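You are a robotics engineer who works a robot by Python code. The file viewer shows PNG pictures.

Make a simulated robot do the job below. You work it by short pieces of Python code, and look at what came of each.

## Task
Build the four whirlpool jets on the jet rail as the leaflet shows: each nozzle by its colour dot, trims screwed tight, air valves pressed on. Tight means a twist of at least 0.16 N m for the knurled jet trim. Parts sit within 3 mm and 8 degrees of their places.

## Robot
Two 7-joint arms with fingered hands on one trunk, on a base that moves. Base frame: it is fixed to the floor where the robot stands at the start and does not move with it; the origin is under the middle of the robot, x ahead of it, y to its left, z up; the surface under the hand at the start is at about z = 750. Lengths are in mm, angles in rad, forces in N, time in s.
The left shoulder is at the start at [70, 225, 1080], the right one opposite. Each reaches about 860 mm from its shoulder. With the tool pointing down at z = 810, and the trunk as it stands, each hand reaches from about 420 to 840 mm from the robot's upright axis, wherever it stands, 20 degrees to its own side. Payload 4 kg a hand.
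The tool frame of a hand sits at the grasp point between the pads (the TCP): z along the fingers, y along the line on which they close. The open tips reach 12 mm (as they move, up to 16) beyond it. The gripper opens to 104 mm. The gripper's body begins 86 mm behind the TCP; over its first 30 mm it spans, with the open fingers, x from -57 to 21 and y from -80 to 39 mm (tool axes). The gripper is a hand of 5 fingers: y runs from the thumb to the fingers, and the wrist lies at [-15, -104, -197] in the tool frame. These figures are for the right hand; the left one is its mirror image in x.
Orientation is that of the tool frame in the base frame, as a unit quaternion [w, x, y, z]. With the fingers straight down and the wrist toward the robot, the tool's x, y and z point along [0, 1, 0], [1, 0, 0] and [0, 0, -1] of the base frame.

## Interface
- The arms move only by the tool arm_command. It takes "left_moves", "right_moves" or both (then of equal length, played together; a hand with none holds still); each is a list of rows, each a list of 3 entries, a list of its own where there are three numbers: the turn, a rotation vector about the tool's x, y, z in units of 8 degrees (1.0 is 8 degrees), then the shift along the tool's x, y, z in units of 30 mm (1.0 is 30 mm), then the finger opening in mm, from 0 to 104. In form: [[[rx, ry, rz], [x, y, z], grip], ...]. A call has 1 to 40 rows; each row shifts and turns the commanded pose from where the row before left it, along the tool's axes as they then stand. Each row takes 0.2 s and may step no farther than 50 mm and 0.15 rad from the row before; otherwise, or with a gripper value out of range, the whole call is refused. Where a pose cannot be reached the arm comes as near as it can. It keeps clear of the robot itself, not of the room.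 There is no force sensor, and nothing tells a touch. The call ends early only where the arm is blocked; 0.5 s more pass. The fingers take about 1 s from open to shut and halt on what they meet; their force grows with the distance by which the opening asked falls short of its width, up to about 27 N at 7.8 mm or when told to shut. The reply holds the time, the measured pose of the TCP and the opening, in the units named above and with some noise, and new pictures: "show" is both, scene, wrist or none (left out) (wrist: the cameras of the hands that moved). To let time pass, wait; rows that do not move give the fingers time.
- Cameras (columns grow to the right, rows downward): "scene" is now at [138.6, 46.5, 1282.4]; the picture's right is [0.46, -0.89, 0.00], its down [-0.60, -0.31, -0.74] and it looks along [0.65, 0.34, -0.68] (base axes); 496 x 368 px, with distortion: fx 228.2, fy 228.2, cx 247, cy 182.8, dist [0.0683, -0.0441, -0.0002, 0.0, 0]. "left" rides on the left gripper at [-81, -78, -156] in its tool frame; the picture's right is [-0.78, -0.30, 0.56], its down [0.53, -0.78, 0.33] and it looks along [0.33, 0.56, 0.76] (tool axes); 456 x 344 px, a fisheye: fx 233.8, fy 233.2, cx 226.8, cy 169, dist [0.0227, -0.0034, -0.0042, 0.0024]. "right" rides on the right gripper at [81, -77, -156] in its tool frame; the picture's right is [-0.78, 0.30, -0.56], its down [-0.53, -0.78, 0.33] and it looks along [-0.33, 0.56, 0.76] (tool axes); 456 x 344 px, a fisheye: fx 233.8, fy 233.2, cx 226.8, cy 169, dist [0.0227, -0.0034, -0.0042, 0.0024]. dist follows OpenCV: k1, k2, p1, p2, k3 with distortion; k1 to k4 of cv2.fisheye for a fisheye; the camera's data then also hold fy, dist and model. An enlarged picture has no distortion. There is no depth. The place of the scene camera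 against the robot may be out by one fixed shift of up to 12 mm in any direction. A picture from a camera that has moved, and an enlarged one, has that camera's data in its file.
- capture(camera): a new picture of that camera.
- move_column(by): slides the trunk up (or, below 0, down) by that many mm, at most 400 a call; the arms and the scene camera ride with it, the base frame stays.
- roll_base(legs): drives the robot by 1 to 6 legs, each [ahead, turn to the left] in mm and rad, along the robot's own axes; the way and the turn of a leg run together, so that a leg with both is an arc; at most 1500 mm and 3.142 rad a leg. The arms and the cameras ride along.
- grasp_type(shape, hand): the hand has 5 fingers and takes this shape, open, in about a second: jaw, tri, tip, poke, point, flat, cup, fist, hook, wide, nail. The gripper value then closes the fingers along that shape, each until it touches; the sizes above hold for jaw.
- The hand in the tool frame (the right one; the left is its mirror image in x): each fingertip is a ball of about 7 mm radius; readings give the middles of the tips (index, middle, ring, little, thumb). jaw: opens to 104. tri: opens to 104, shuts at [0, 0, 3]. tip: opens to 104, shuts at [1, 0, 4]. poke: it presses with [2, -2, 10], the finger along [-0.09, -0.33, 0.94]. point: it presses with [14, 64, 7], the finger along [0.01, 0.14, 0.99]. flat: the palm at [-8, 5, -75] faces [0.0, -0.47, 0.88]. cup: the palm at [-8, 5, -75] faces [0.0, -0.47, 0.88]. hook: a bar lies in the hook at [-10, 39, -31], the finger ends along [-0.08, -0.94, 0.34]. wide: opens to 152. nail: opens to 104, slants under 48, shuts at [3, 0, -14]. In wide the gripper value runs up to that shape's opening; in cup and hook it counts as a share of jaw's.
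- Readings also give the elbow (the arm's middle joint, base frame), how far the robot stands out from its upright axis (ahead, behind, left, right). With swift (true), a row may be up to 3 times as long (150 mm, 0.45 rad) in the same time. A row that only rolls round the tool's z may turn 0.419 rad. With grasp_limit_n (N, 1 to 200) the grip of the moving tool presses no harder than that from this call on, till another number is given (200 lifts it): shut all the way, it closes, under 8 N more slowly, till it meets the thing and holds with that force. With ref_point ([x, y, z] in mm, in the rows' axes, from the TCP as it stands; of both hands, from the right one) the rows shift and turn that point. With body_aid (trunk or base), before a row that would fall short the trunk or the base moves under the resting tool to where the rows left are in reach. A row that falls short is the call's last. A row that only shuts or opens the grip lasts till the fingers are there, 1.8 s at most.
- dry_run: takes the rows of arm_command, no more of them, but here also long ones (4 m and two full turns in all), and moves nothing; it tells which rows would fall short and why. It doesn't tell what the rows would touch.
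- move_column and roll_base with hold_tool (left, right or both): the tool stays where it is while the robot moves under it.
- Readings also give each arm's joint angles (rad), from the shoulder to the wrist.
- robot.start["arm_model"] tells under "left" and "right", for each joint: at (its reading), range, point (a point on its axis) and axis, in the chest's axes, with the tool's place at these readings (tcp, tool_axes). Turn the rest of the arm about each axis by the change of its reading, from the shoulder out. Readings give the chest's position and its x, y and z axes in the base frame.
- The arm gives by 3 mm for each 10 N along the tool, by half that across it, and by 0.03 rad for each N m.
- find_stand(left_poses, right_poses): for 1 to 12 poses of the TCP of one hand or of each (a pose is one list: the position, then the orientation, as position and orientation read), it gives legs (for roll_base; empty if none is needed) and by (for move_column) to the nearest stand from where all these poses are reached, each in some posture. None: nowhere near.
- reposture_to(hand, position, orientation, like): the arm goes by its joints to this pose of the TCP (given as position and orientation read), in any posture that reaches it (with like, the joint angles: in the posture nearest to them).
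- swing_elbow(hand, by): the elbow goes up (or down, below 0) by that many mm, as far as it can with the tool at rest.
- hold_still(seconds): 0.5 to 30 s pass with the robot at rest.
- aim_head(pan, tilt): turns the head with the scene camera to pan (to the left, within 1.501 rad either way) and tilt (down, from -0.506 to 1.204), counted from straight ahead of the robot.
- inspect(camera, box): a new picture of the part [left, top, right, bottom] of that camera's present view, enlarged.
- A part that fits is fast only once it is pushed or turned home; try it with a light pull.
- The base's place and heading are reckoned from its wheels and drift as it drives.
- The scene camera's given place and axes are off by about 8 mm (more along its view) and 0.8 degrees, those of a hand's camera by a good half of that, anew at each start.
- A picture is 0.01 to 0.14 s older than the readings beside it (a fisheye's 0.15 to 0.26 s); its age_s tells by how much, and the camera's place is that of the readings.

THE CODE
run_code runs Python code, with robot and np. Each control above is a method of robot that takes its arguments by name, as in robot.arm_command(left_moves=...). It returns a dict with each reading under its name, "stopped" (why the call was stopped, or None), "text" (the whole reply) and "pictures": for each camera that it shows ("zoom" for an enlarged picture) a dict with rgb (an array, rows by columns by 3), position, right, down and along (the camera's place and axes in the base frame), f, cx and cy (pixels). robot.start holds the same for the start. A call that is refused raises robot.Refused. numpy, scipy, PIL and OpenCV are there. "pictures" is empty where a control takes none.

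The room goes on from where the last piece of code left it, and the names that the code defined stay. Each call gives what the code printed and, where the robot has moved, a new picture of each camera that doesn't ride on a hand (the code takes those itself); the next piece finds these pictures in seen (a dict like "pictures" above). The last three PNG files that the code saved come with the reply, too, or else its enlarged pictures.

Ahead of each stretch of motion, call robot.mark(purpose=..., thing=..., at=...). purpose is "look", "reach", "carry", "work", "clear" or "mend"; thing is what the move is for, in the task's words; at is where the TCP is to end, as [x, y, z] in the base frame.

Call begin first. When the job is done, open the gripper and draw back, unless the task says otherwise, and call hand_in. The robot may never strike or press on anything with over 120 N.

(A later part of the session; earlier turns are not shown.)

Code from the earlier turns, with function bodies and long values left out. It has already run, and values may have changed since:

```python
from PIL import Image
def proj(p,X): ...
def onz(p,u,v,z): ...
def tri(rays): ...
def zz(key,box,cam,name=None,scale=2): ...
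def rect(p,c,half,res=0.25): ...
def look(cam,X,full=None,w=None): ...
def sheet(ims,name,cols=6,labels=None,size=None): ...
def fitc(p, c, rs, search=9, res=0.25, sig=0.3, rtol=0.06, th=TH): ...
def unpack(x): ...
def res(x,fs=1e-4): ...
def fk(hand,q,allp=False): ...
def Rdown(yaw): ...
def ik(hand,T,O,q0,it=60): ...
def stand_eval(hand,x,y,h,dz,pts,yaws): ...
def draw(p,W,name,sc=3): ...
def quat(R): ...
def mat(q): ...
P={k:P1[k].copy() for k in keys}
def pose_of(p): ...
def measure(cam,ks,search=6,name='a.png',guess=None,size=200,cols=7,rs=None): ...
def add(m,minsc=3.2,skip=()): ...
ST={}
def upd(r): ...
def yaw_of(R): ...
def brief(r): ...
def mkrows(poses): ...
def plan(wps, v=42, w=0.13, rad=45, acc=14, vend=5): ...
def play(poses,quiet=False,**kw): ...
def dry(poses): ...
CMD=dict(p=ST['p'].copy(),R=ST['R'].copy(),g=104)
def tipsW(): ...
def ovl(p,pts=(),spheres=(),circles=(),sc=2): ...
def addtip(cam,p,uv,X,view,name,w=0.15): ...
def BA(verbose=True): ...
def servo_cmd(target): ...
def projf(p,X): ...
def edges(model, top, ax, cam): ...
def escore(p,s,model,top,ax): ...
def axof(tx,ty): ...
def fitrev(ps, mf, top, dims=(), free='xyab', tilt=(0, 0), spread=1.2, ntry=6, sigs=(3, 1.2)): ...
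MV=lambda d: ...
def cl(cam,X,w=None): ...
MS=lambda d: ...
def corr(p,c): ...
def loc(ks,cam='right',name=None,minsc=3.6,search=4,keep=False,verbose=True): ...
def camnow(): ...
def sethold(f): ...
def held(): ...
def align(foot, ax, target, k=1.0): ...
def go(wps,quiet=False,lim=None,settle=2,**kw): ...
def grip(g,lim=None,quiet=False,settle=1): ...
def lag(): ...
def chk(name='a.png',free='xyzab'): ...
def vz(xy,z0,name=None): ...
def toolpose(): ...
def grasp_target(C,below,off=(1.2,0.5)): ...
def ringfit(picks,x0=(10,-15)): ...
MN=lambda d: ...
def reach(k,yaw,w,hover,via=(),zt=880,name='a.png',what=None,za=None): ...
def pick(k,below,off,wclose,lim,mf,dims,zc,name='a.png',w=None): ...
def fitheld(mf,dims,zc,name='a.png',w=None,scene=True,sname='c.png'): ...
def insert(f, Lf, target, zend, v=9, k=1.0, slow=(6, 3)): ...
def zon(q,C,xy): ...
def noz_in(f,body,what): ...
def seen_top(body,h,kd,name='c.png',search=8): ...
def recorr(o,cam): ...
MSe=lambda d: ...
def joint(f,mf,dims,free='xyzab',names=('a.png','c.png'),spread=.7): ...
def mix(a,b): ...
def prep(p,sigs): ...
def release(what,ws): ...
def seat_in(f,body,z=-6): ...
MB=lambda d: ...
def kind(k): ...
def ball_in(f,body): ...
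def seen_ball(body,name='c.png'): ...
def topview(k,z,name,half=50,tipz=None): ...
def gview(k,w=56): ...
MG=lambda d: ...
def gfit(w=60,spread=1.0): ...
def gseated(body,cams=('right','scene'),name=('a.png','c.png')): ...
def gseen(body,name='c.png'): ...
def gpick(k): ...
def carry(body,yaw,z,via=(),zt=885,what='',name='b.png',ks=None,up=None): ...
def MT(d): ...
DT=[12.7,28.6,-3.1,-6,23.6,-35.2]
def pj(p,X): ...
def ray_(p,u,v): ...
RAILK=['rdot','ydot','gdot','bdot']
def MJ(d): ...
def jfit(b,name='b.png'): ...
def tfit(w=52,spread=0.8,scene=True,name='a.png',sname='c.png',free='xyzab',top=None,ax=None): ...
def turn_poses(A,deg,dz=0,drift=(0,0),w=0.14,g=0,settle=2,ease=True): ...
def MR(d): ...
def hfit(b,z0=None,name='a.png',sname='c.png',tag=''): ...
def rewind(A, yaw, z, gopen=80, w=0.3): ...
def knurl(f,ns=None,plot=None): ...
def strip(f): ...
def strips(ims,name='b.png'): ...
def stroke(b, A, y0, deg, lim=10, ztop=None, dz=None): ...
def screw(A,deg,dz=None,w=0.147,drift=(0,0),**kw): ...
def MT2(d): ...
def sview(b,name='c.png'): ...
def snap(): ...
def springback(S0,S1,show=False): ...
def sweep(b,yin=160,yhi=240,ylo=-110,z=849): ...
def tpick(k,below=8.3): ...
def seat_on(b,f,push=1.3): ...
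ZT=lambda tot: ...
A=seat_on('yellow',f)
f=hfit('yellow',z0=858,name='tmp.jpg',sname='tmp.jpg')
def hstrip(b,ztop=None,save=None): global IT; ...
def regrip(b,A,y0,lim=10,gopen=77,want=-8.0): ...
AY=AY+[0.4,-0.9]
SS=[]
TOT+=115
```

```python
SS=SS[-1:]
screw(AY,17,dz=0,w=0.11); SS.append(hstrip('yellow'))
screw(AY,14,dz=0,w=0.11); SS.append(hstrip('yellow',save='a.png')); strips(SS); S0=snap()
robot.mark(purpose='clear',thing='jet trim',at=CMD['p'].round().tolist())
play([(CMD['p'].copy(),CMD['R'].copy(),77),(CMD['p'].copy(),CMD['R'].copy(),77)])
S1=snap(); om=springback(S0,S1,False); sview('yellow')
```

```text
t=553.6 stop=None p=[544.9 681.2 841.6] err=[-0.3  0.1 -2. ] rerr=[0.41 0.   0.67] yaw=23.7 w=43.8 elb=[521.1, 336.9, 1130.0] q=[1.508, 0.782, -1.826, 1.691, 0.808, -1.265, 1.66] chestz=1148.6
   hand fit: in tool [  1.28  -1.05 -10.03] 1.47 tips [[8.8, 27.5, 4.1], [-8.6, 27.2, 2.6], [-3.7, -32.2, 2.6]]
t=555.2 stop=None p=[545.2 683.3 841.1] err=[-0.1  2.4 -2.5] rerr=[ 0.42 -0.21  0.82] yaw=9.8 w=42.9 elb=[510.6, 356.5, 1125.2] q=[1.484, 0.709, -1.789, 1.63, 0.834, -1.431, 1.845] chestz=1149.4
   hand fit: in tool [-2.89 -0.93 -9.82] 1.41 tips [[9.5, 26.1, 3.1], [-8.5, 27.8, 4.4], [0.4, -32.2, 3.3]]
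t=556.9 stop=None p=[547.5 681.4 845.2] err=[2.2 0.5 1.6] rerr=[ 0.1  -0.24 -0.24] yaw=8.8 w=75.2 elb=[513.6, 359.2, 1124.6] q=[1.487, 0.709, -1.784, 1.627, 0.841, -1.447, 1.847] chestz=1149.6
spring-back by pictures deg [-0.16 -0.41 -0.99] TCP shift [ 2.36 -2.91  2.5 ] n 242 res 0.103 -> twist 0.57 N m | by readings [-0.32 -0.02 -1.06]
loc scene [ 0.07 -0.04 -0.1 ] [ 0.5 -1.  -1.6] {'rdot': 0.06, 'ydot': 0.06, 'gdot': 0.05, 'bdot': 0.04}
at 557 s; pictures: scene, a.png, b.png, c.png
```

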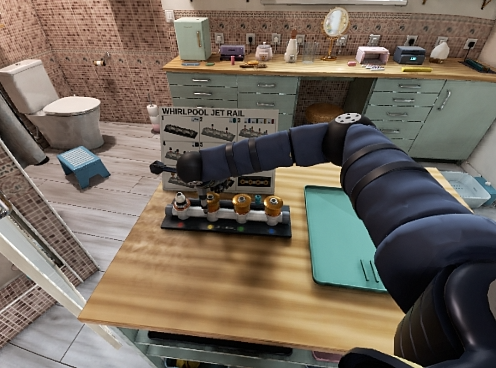

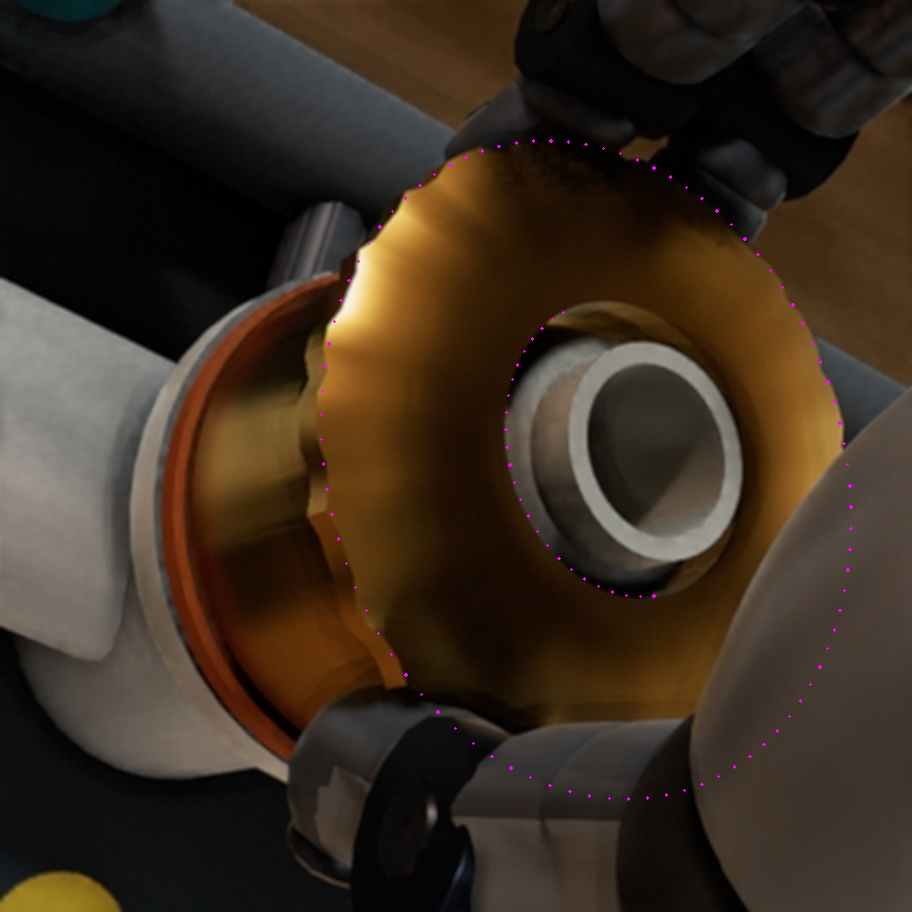

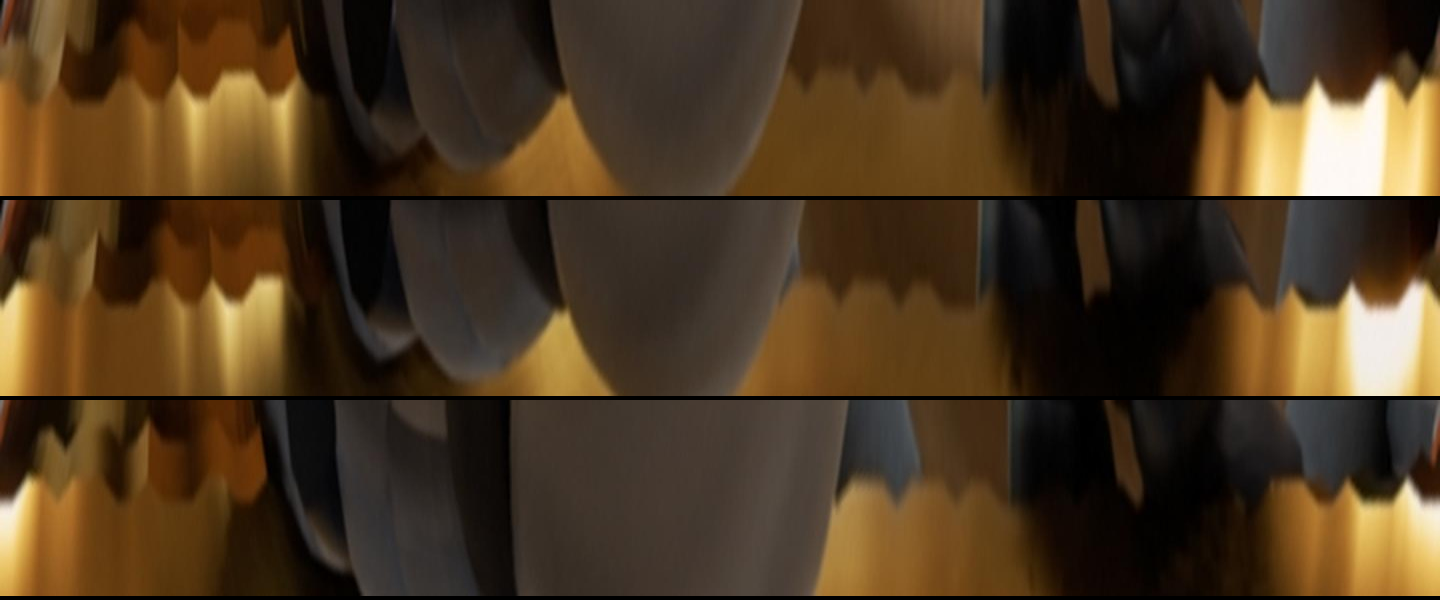

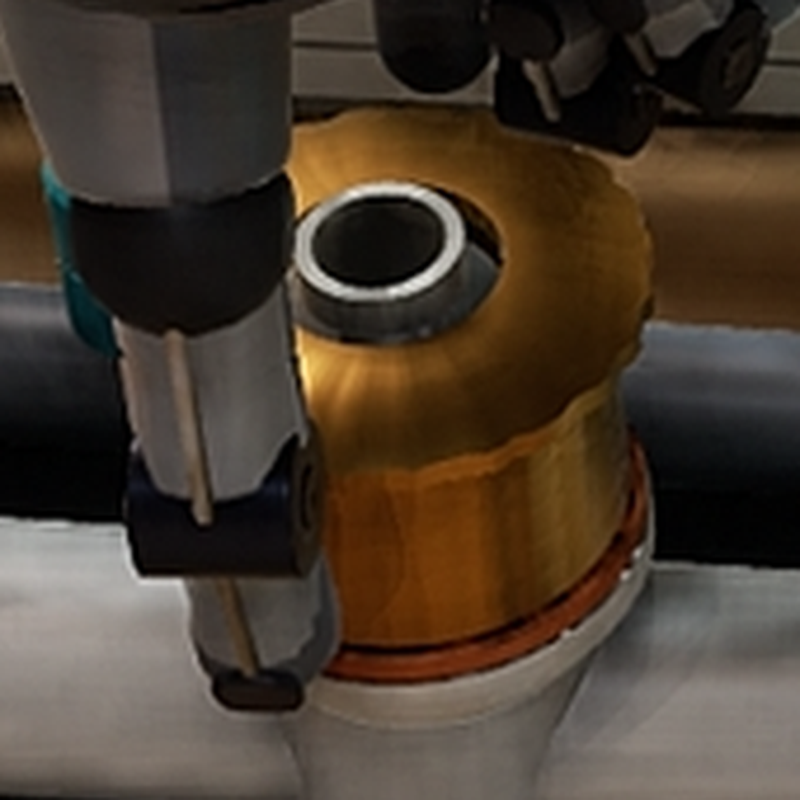

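```python
loc(RAILK); tp,tR=toolpose(); print(tp-CMD['p'])
CMD['p']+= (tp-CMD['p'])-np.array([-0.8,-1.5,-1.0])
CMD['g']=77
robot.mark(purpose='clear',thing='jet trim',at=[545,682,884])
reach('trim4',10,80,815,via=[([660,400,884],15,None)],zt=884,za=835,what='jet trim',name='tmp.jpg')
print(toolpose()[0]-CMD['p'])
loc(RAILK,cam='scene')
ims=[]
for b in ['yellow','green','blue']:
    p2=cl('scene',P[b]+[0,0,2],42)
    top=np.r_[P[b][:2],851.8]
    f=fitrev([p2],lambda d:[('c',12.7,0,'near',30),('c',28.6,-3.1,'all',90)],top,free='z',spread=0.6)
    g=fitrev([p2],MR,P['pb_'+b],free='xy',spread=0.7)
    print(b,'trim top',f['top'][2].round(2),round(f['sc'],2),'ball',(g['top']-P['pb_'+b]).round(2))
    uv=pj(p2,P[b]+[0,0,6])[0]*2
    ims.append(Image.fromarray(p2['rgb']).resize((992,738),Image.LANCZOS).crop((int(uv[0]-150),int(uv[1]-150),int(uv[0]+150),int(uv[1]+150))))
sheet(ims,'c.png',cols=3,size=600)
```

```text
loc right [1.54 0.38 0.01] [-1.8  1.1  1.3] {'rdot': 0.06, 'ydot': 0.09, 'gdot': 0.06, 'bdot': 0.07}
[ 1.3   -0.185  1.061]
t=561.8 stop=None p=[644.  -30.  813.1] err=[-3.2 -0.8 -1.9] rerr=[ 0.09 -0.07 -0.02] yaw=10.0 w=77.6 elb=[259.5, -59.7, 1131.3] q=[1.578, 2.379, -1.988, 1.501, 1.744, -0.522, -0.223] chestz=1142.1
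loc right [0. 0. 0.] [0. 0. 0.] {}
lag [-0.999 -0.502 -3.428]
[-2.702 -0.329 -2.   ]
loc scene [ 0.06 -0.09 -0.37] [ 0.7 -0.8 -1.4] {'rdot': 0.07, 'ydot': 0.1, 'gdot': 0.02, 'bdot': 0.06}
yellow trim top 852.27 2.7 ball [-0.81 -0.27  0.  ]
green trim top 852.04 2.44 ball [-0.73 -0.1   0.  ]
blue trim top 851.96 2.45 ball [0.4  0.44 0.  ]
at 562 s; pictures: scene, c.png
```

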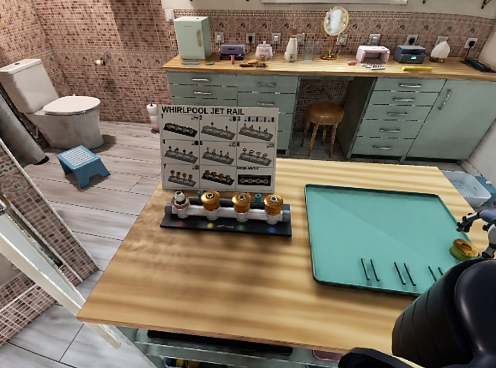

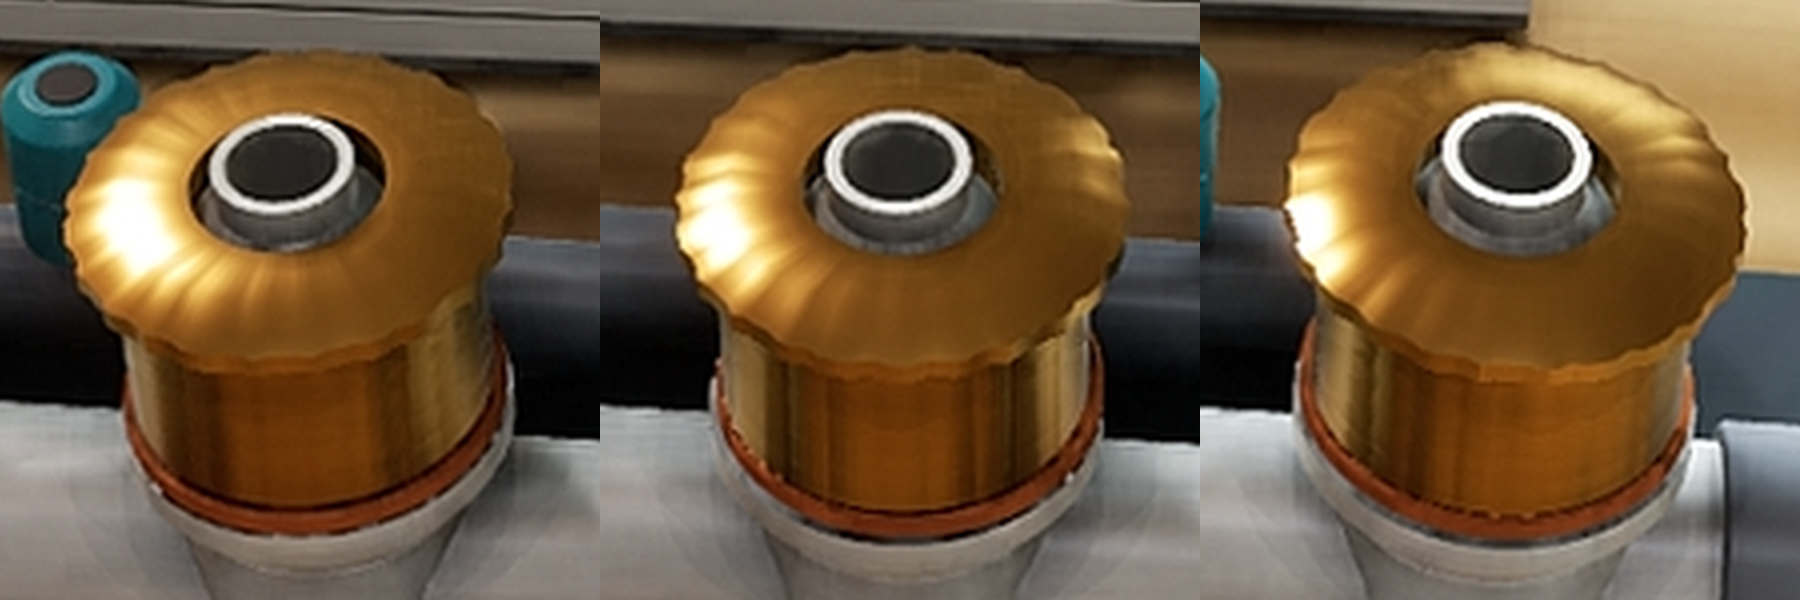

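```python
f=tpick('trim4',below=8.6)
sweep('red',yin=140,yhi=170,ylo=-70)
```

```text
seen [-0.385  0.96   0.   ] 2.36
corr [  2.874   1.59  -31.007]
t=564.2 stop=None p=[646.3 -28.8 782.4] err=[-3.7 -1.2 -1.6] rerr=[ 0.09 -0.07 -0.02] yaw=10.0 w=48.1 elb=[267.6, -54.8, 1118.8] q=[1.672, 2.346, -2.112, 1.436, 1.733, -0.459, -0.255] chestz=1153.6
[[9.1, 30.0, 3.9], [-8.9, 29.2, 4.2], [0.2, -34.1, 3.3]]
in tool [-0.3  -1.06 -9.09] tilt [-0.4 -0.5] 1.81
red down: row 4 = 130 right hand would fall short: row 23, 24 (row 23: the arm is stretched; short by 2.0 mm and 0.122 rad; no clear posture reaches the last pose from here; it does with the base 100.0 mm ahead and 0.0 to 
red up: {4: 110, 5: 80, 6: 50, 7: 20, 8: -10, 9: -40, 10: -20, 11: 10, 12: 40, 13: 70, 14: 100, 15: 130, 16: 150, 17: 160, 18: 170} right hand would fall short: row 17, 18 (row 17: the arm is stretched; short by 2.0 mm and 0.122 rad; no clear posture reaches the last pose from here; it does with the base 100.0 mm ahead and 0.0 to
at 564 s; pictures: scene, b.png, a.png
```

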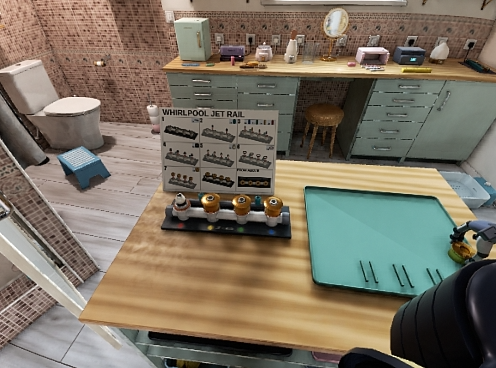

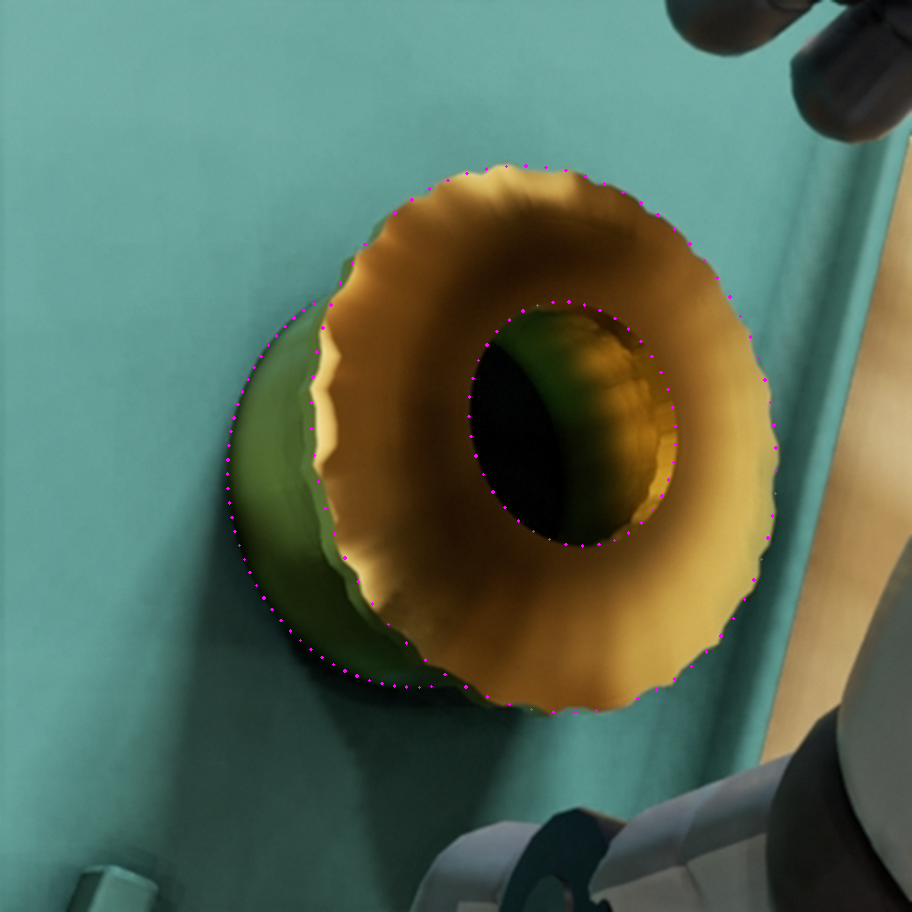

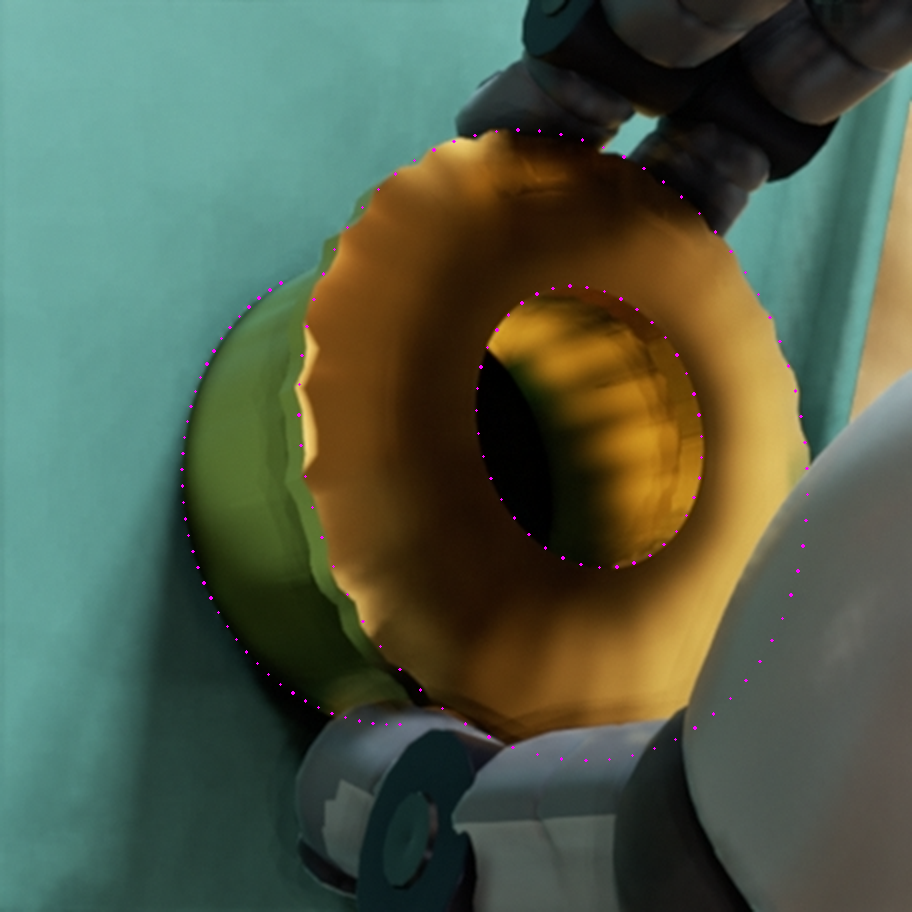

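```python
carry('red',141,892,via=[([650,400,898],65,None),([548,690,898],120,None)],zt=899,what='jet trim',up=820,name='tmp.jpg')
f=tfit(spread=1.3); print(P['red'],toolpose()[0]-CMD['p'])
```

```text
t=570.3 stop=None p=[522.  775.1 889.9] err=[-1.  -1.2 -2.1] rerr=[-0.   -0.26  0.08] yaw=141.1 w=44.6 elb=[476.9, 445.2, 1114.3] q=[1.445, 0.422, -1.497, 0.667, 2.114, -1.335, -1.384] chestz=1149.9
loc right [ 0.77 -0.49 -0.34] [1.4 3.6 2.3] {'rdot': 0.02, 'ydot': 0.04, 'gdot': 0.05}
lag [-4.688  1.466 -3.69 ]
shift [-0.016  2.685  0.795] top [521.517 778.75  899.712] foot [519.943 777.008 864.59 ] tilt [2.561 2.836] 2.26
[520.78  773.825 824.635] [-2.43   0.239 -2.181]
at 570 s; pictures: scene, a.png, c.png
```

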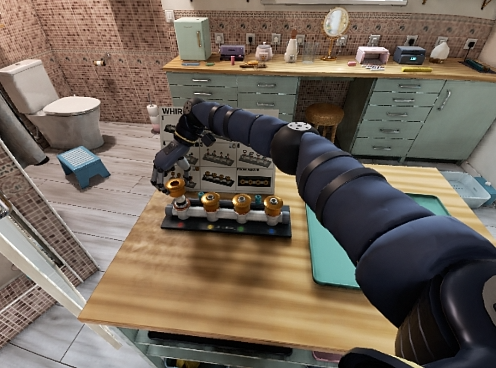

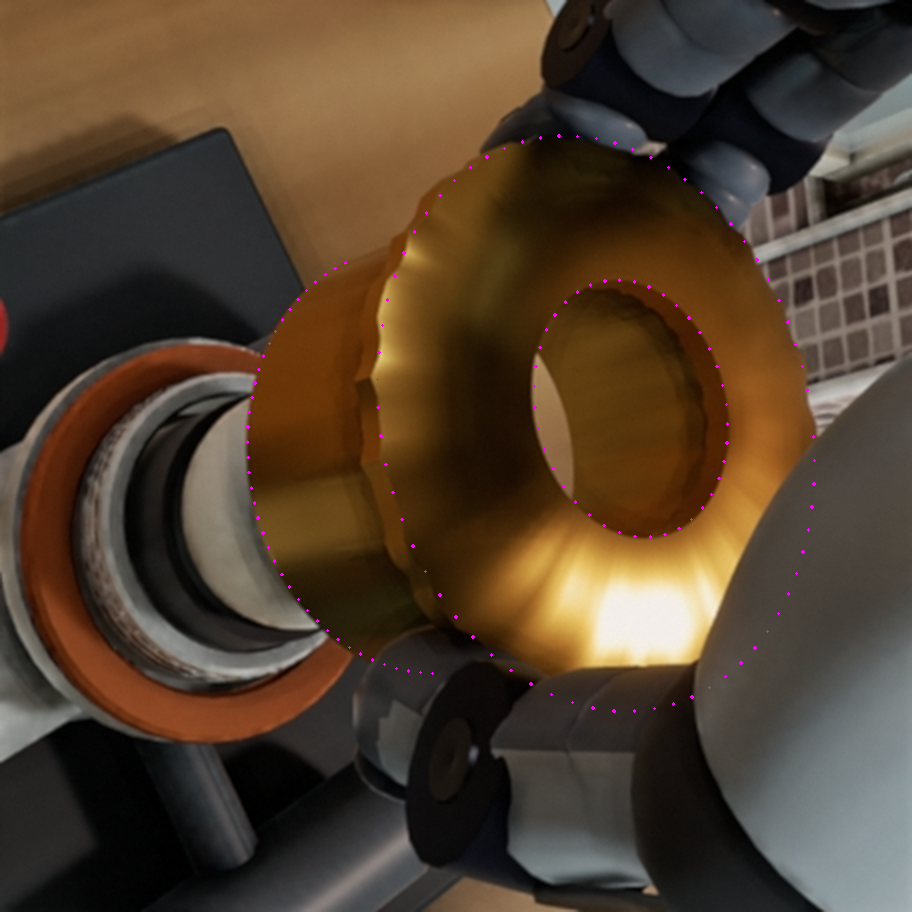

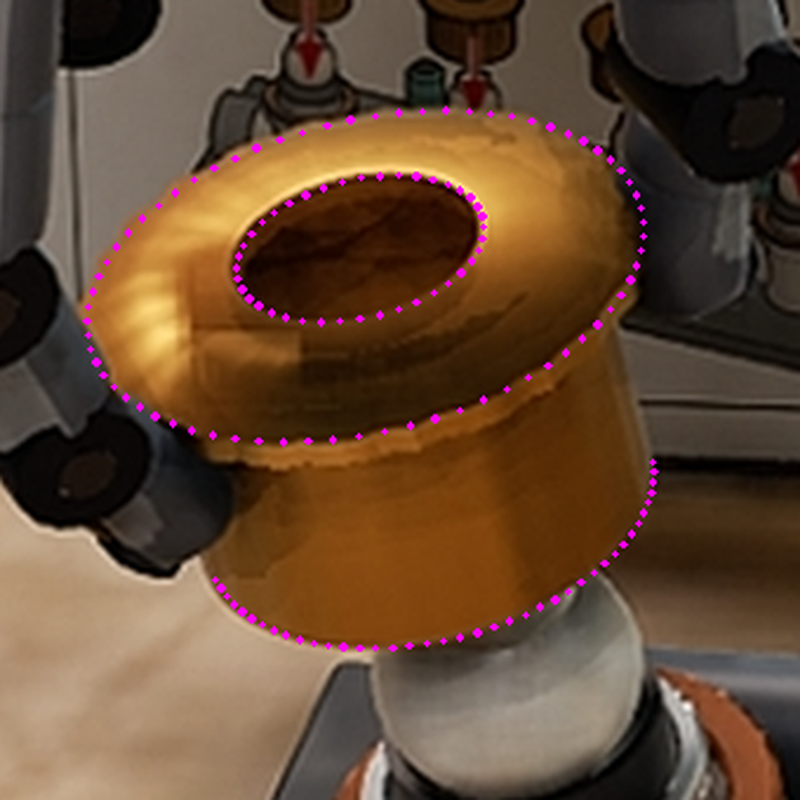

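```python
insert(f,35.2,P['red'],P['red'][2]+2.5,k=1.0,slow=(4,3))
f=tfit(); print(P['red'],toolpose()[0]-CMD['p'])
```

```text
move [ -0.391  -4.542 -37.416]
t=572.4 stop=None p=[520.9 771.9 851.5] err=[-1.7  0.2 -3.1] rerr=[0.09 0.15 0.09] yaw=141.1 w=42.9 elb=[482.2, 426.1, 1094.7] q=[1.379, 0.482, -1.51, 0.778, 2.1, -1.201, -1.415] chestz=1152.6
shift [ 0.02  -0.662 -0.005] top [520.736 772.83  863.366] foot [521.713 773.55  828.187] tilt [-1.59  -1.172] 2.05
[520.78  773.825 824.635] [-2.444  0.062 -1.259]
at 572 s; pictures: scene, a.png, c.png
```

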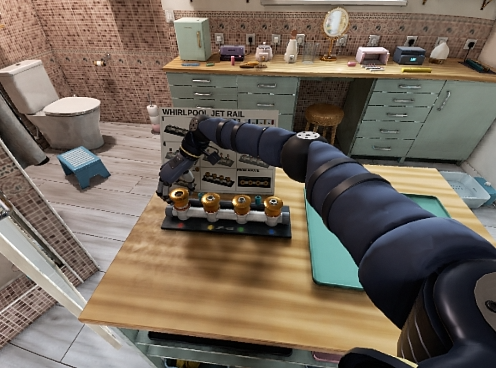

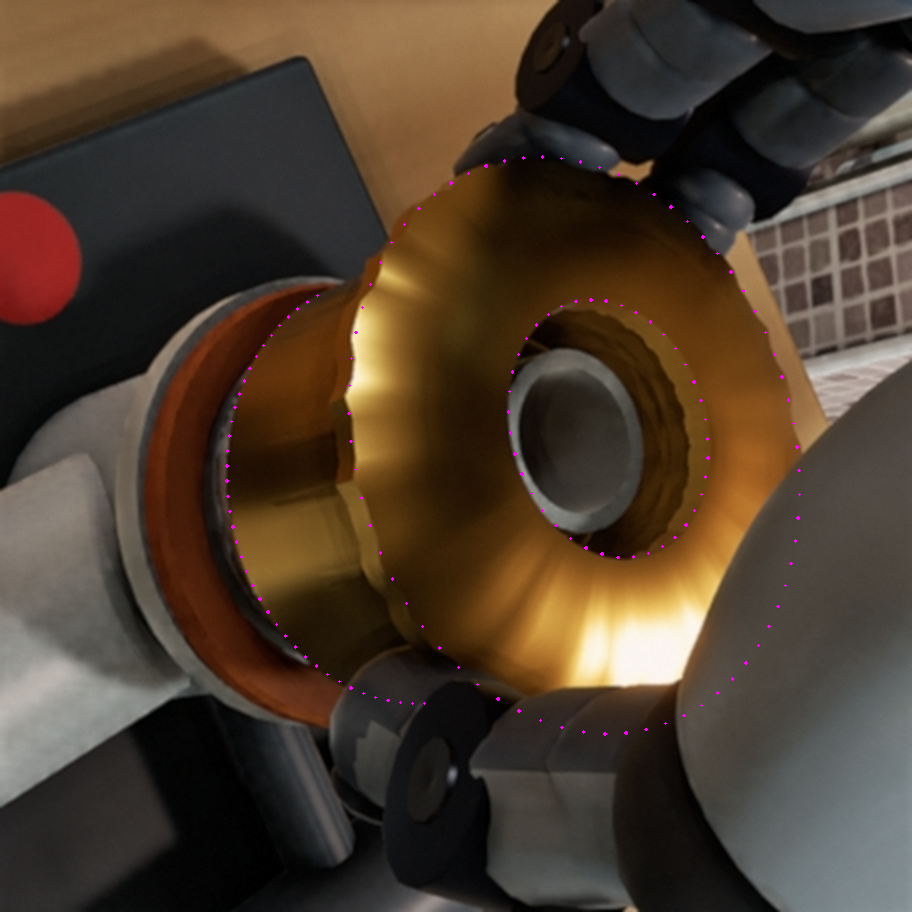

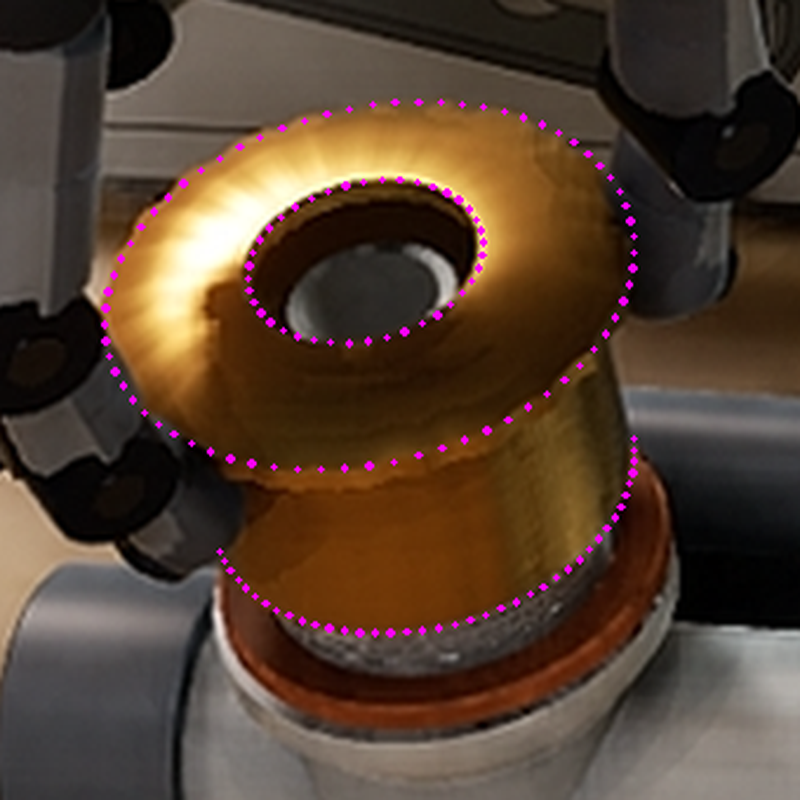

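```python
insert(f,35.2,P['red'],P['red'][2]-3.0,k=0.9,slow=(3,2))
f=hfit('red',z0=858,name='a.png',sname='c.png')
tp,tR=toolpose()
A=(CMD['p']+f['top']-tp)[:2]; AR=P['red'][:2]+[2.0,0.0]; print(A-P['red'][:2])
if abs(f['d'][2]-1.5)<1.2 and np.hypot(*f['tilt'])<2.0:
    robot.mark(purpose='work',thing='jet trim',at=[521,774,845])
    SS=[hstrip('red')]
    screw(A,181,dz=-1.4,drift=AR-A); TOT=181
    SS.append(hstrip('red',save='a.png')); sview('red'); strips(SS)
```

```text
move [-0.274  0.761 -6.553]
t=573.5 stop=None p=[519.6 771.8 846.4] err=[-2.7 -0.7 -1.6] rerr=[ 0.1   0.12 -0.01] yaw=141.0 w=41.0 elb=[474.6, 434.4, 1093.4] q=[1.368, 0.447, -1.501, 0.709, 2.114, -1.236, -1.438] chestz=1152.6
 trim top [520.63 775.68 859.86] tilt [-0.2  5. ] sc 2.15 | ball [521.42 775.38 854.61] 2.27 | trim-ball [-0.79  0.31  5.25]
   in tool [ -3.61   0.15 -12.33] tool-CMD [-3.63  0.74 -0.64] tips [[8.7, 26.1, 4.2], [-9.0, 28.4, 4.4], [0.3, -29.4, 3.4]]
[3.479 1.121]
at 574 s; pictures: scene, a.png, c.png
```

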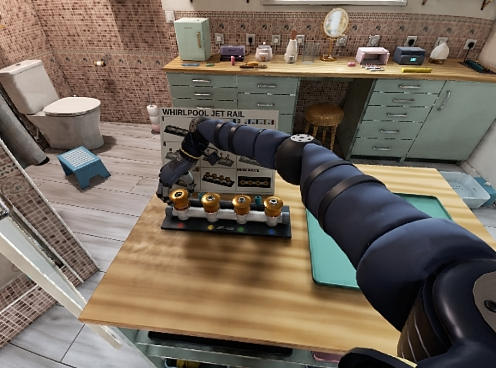

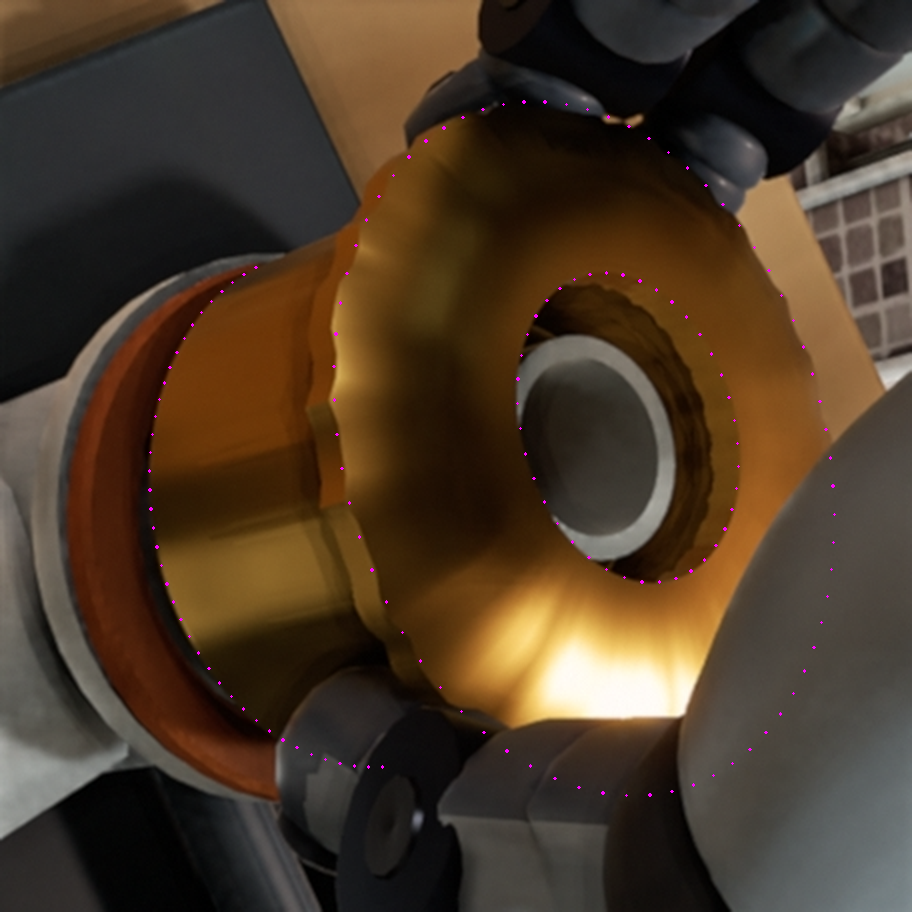

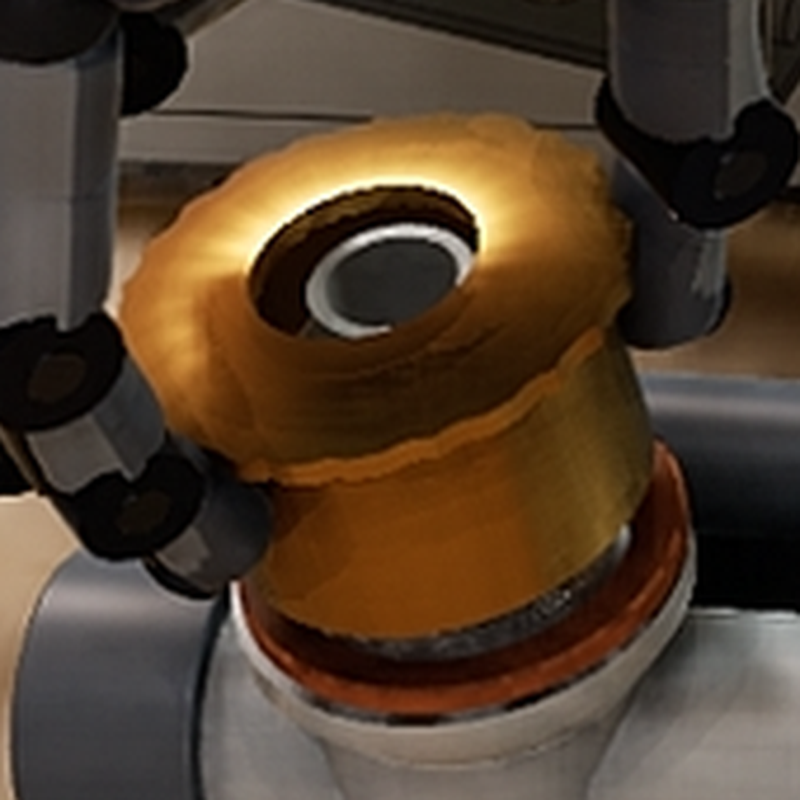

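```python
robot.mark(purpose='mend',thing='jet trim',at=[521,774,850])
f['foot']=f['top']+f['ax']*DT[5]
insert(f,35.2,P['red'],P['red'][2]+2.0,k=0.7,slow=(0.5,1))
f=tfit(); print(P['red'],toolpose()[0]-CMD['p'])
```

```text
move [ 0.098 -0.223  1.792]
t=574.4 stop=None p=[520.4 771.5 847.3] err=[-2.  -0.8 -1.6] rerr=[ 0.16 -0.21  0.02] yaw=141.1 w=40.5 elb=[483.4, 416.7, 1088.6] q=[1.347, 0.503, -1.477, 0.794, 2.117, -1.176, -1.45] chestz=1152.6
shift [ 0.405  0.937 -0.087] top [521.754 774.56  859.435] foot [520.759 772.76  824.295] tilt [1.618 2.93 ] 2.17
[520.78  773.825 824.635] [-3.002 -0.291 -2.006]
at 574 s; pictures: scene, a.png, c.png
```

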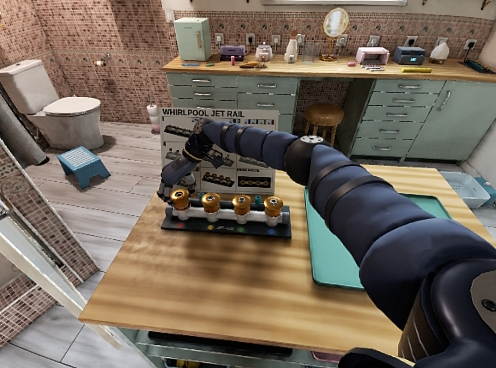

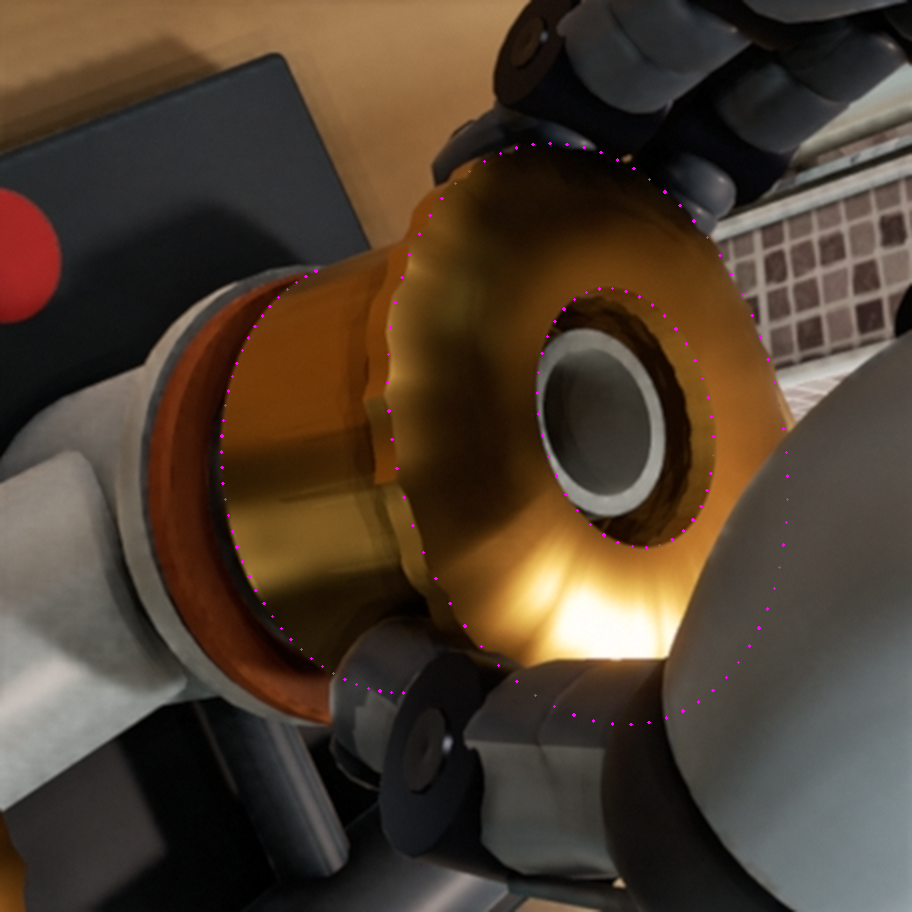

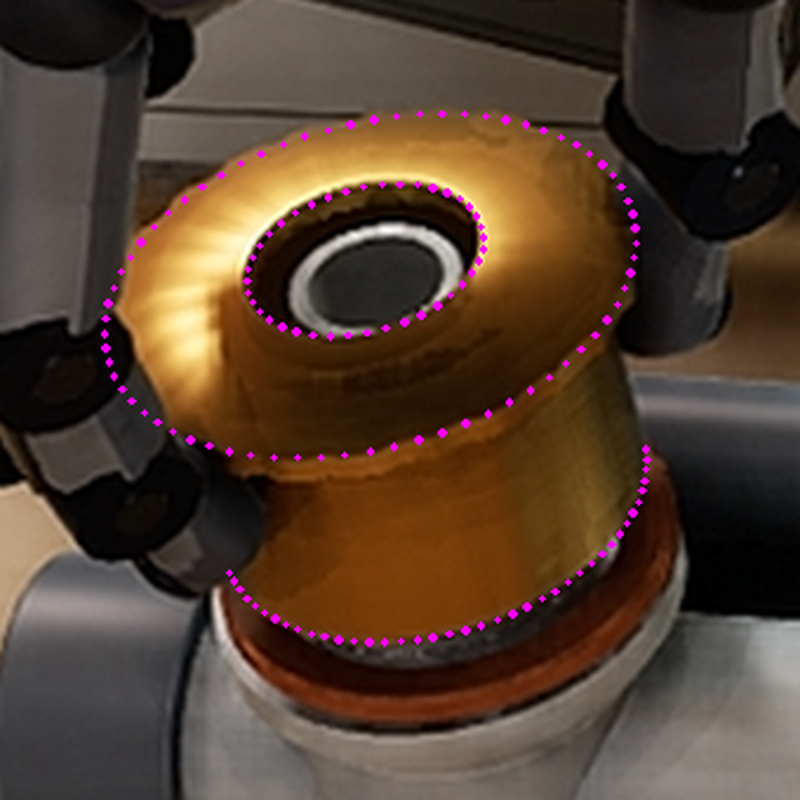

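```python
p=CMD['p'].copy(); R=CMD['R'].copy()
AR=P['red'][:2]+[2.6,-0.5]
pe=np.r_[AR,858.2-7.5+1.6]+Rdown(142)@np.array([0,0.8,0])
print(pe-p)
play([(p,R,70),(pe,Rdown(142),72),(pe,Rdown(142),72),(pe,Rdown(142),72)])
f=hfit('red',z0=858.2)
```

```text
[0.336 1.533 3.373]
t=576.5 stop=None p=[521.5 773.  851.5] err=[-1.2 -0.8 -0.8] rerr=[ 0.05 -0.1  -0.15] yaw=141.8 w=72.1 elb=[467.2, 448.4, 1093.6] q=[1.379, 0.393, -1.494, 0.602, 2.115, -1.309, -1.466] chestz=1152.6
 trim top [520.43 773.19 858.33] tilt [-0.   0.5] sc 2.39 | ball [521.16 773.42 856.97] 3.75 | trim-ball [-0.73 -0.23  1.36]
   in tool [-0.04 -0.7  -7.34] tool-CMD [-2.88 -0.19 -1.3 ] tips [[8.8, 43.0, 3.4], [-9.6, 43.2, 4.3], [0.3, -44.0, 3.3]]
at 577 s; pictures: scene, a.png, c.png
```

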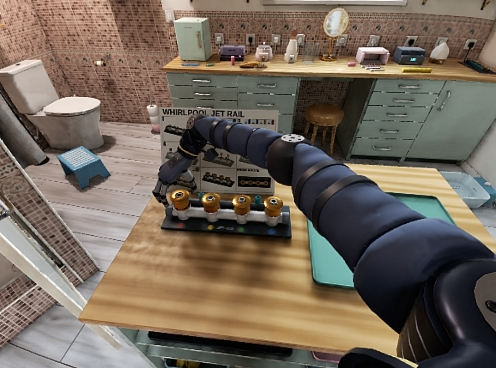

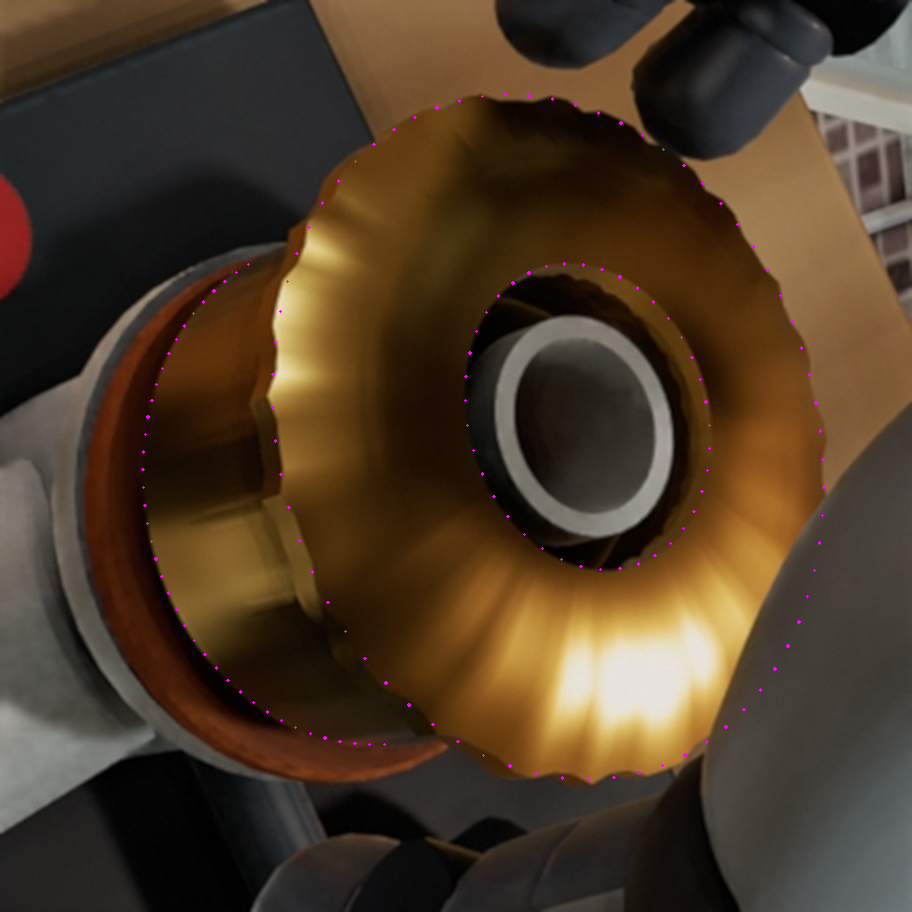

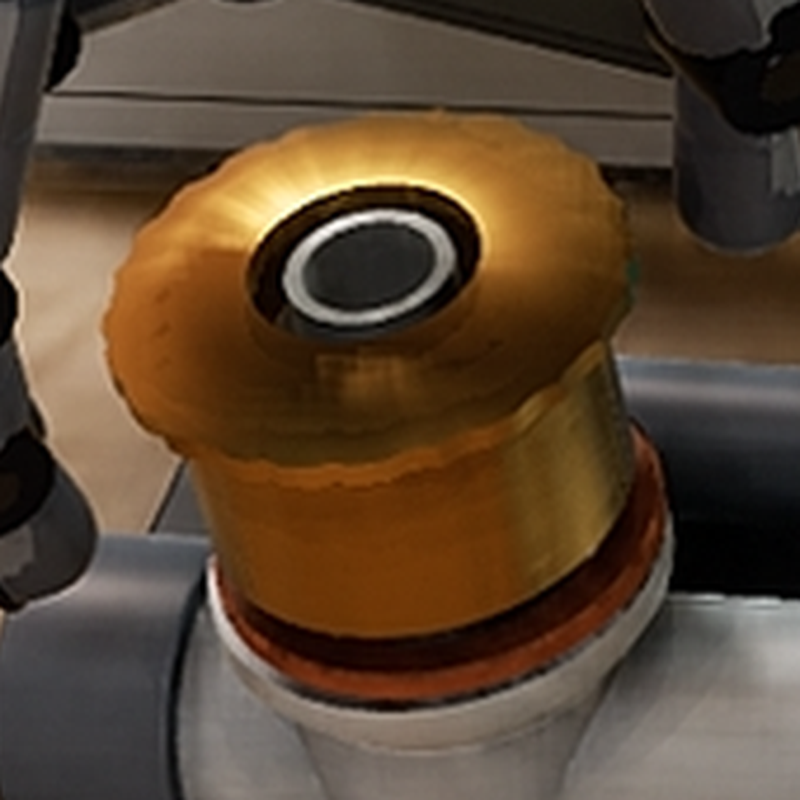

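```python
robot.mark(purpose='work',thing='jet trim',at=[521,774,845])
p=CMD['p'].copy()+[0,0,-0.8]; R=CMD['R'].copy()
play([(p,R,66),(p,R,0),(p+[0,0,-1.0],R,0),(p+[0,0,-2.0],R,0),(p+[0,0,-2.0],R,0)],grasp_limit_n=8)
f=hfit('red',z0=858.2)
if abs(f['d'][2]-1.5)<0.8 and np.hypot(*f['tilt'])<2.0:
    SS=[hstrip('red')]
    screw(AR,183,dz=-1.5); TOT=183
    SS.append(hstrip('red')); f=hfit('red',z0=857.2); strips(SS)
```

```text
t=579.1 stop=None p=[521.7 772.9 847.1] err=[-1.  -0.9 -2.4] rerr=[ 0.15 -0.05 -0.15] yaw=141.8 w=44.1 elb=[467.5, 449.0, 1091.2] q=[1.372, 0.391, -1.491, 0.597, 2.114, -1.309, -1.473] chestz=1152.6
 trim top [520.57 773.21 858.4 ] tilt [0.3 0.6] sc 2.21 | ball [521.14 775.32 854.69] 2.94 | trim-ball [-0.58 -2.11  3.71]
   in tool [  0.08  -0.74 -10.65] tool-CMD [-2.69 -0.04 -1.76] tips [[9.1, 27.6, 3.7], [-9.0, 26.6, 4.0], [-0.6, -31.6, 2.4]]
at 579 s; pictures: scene, a.png, c.png
```

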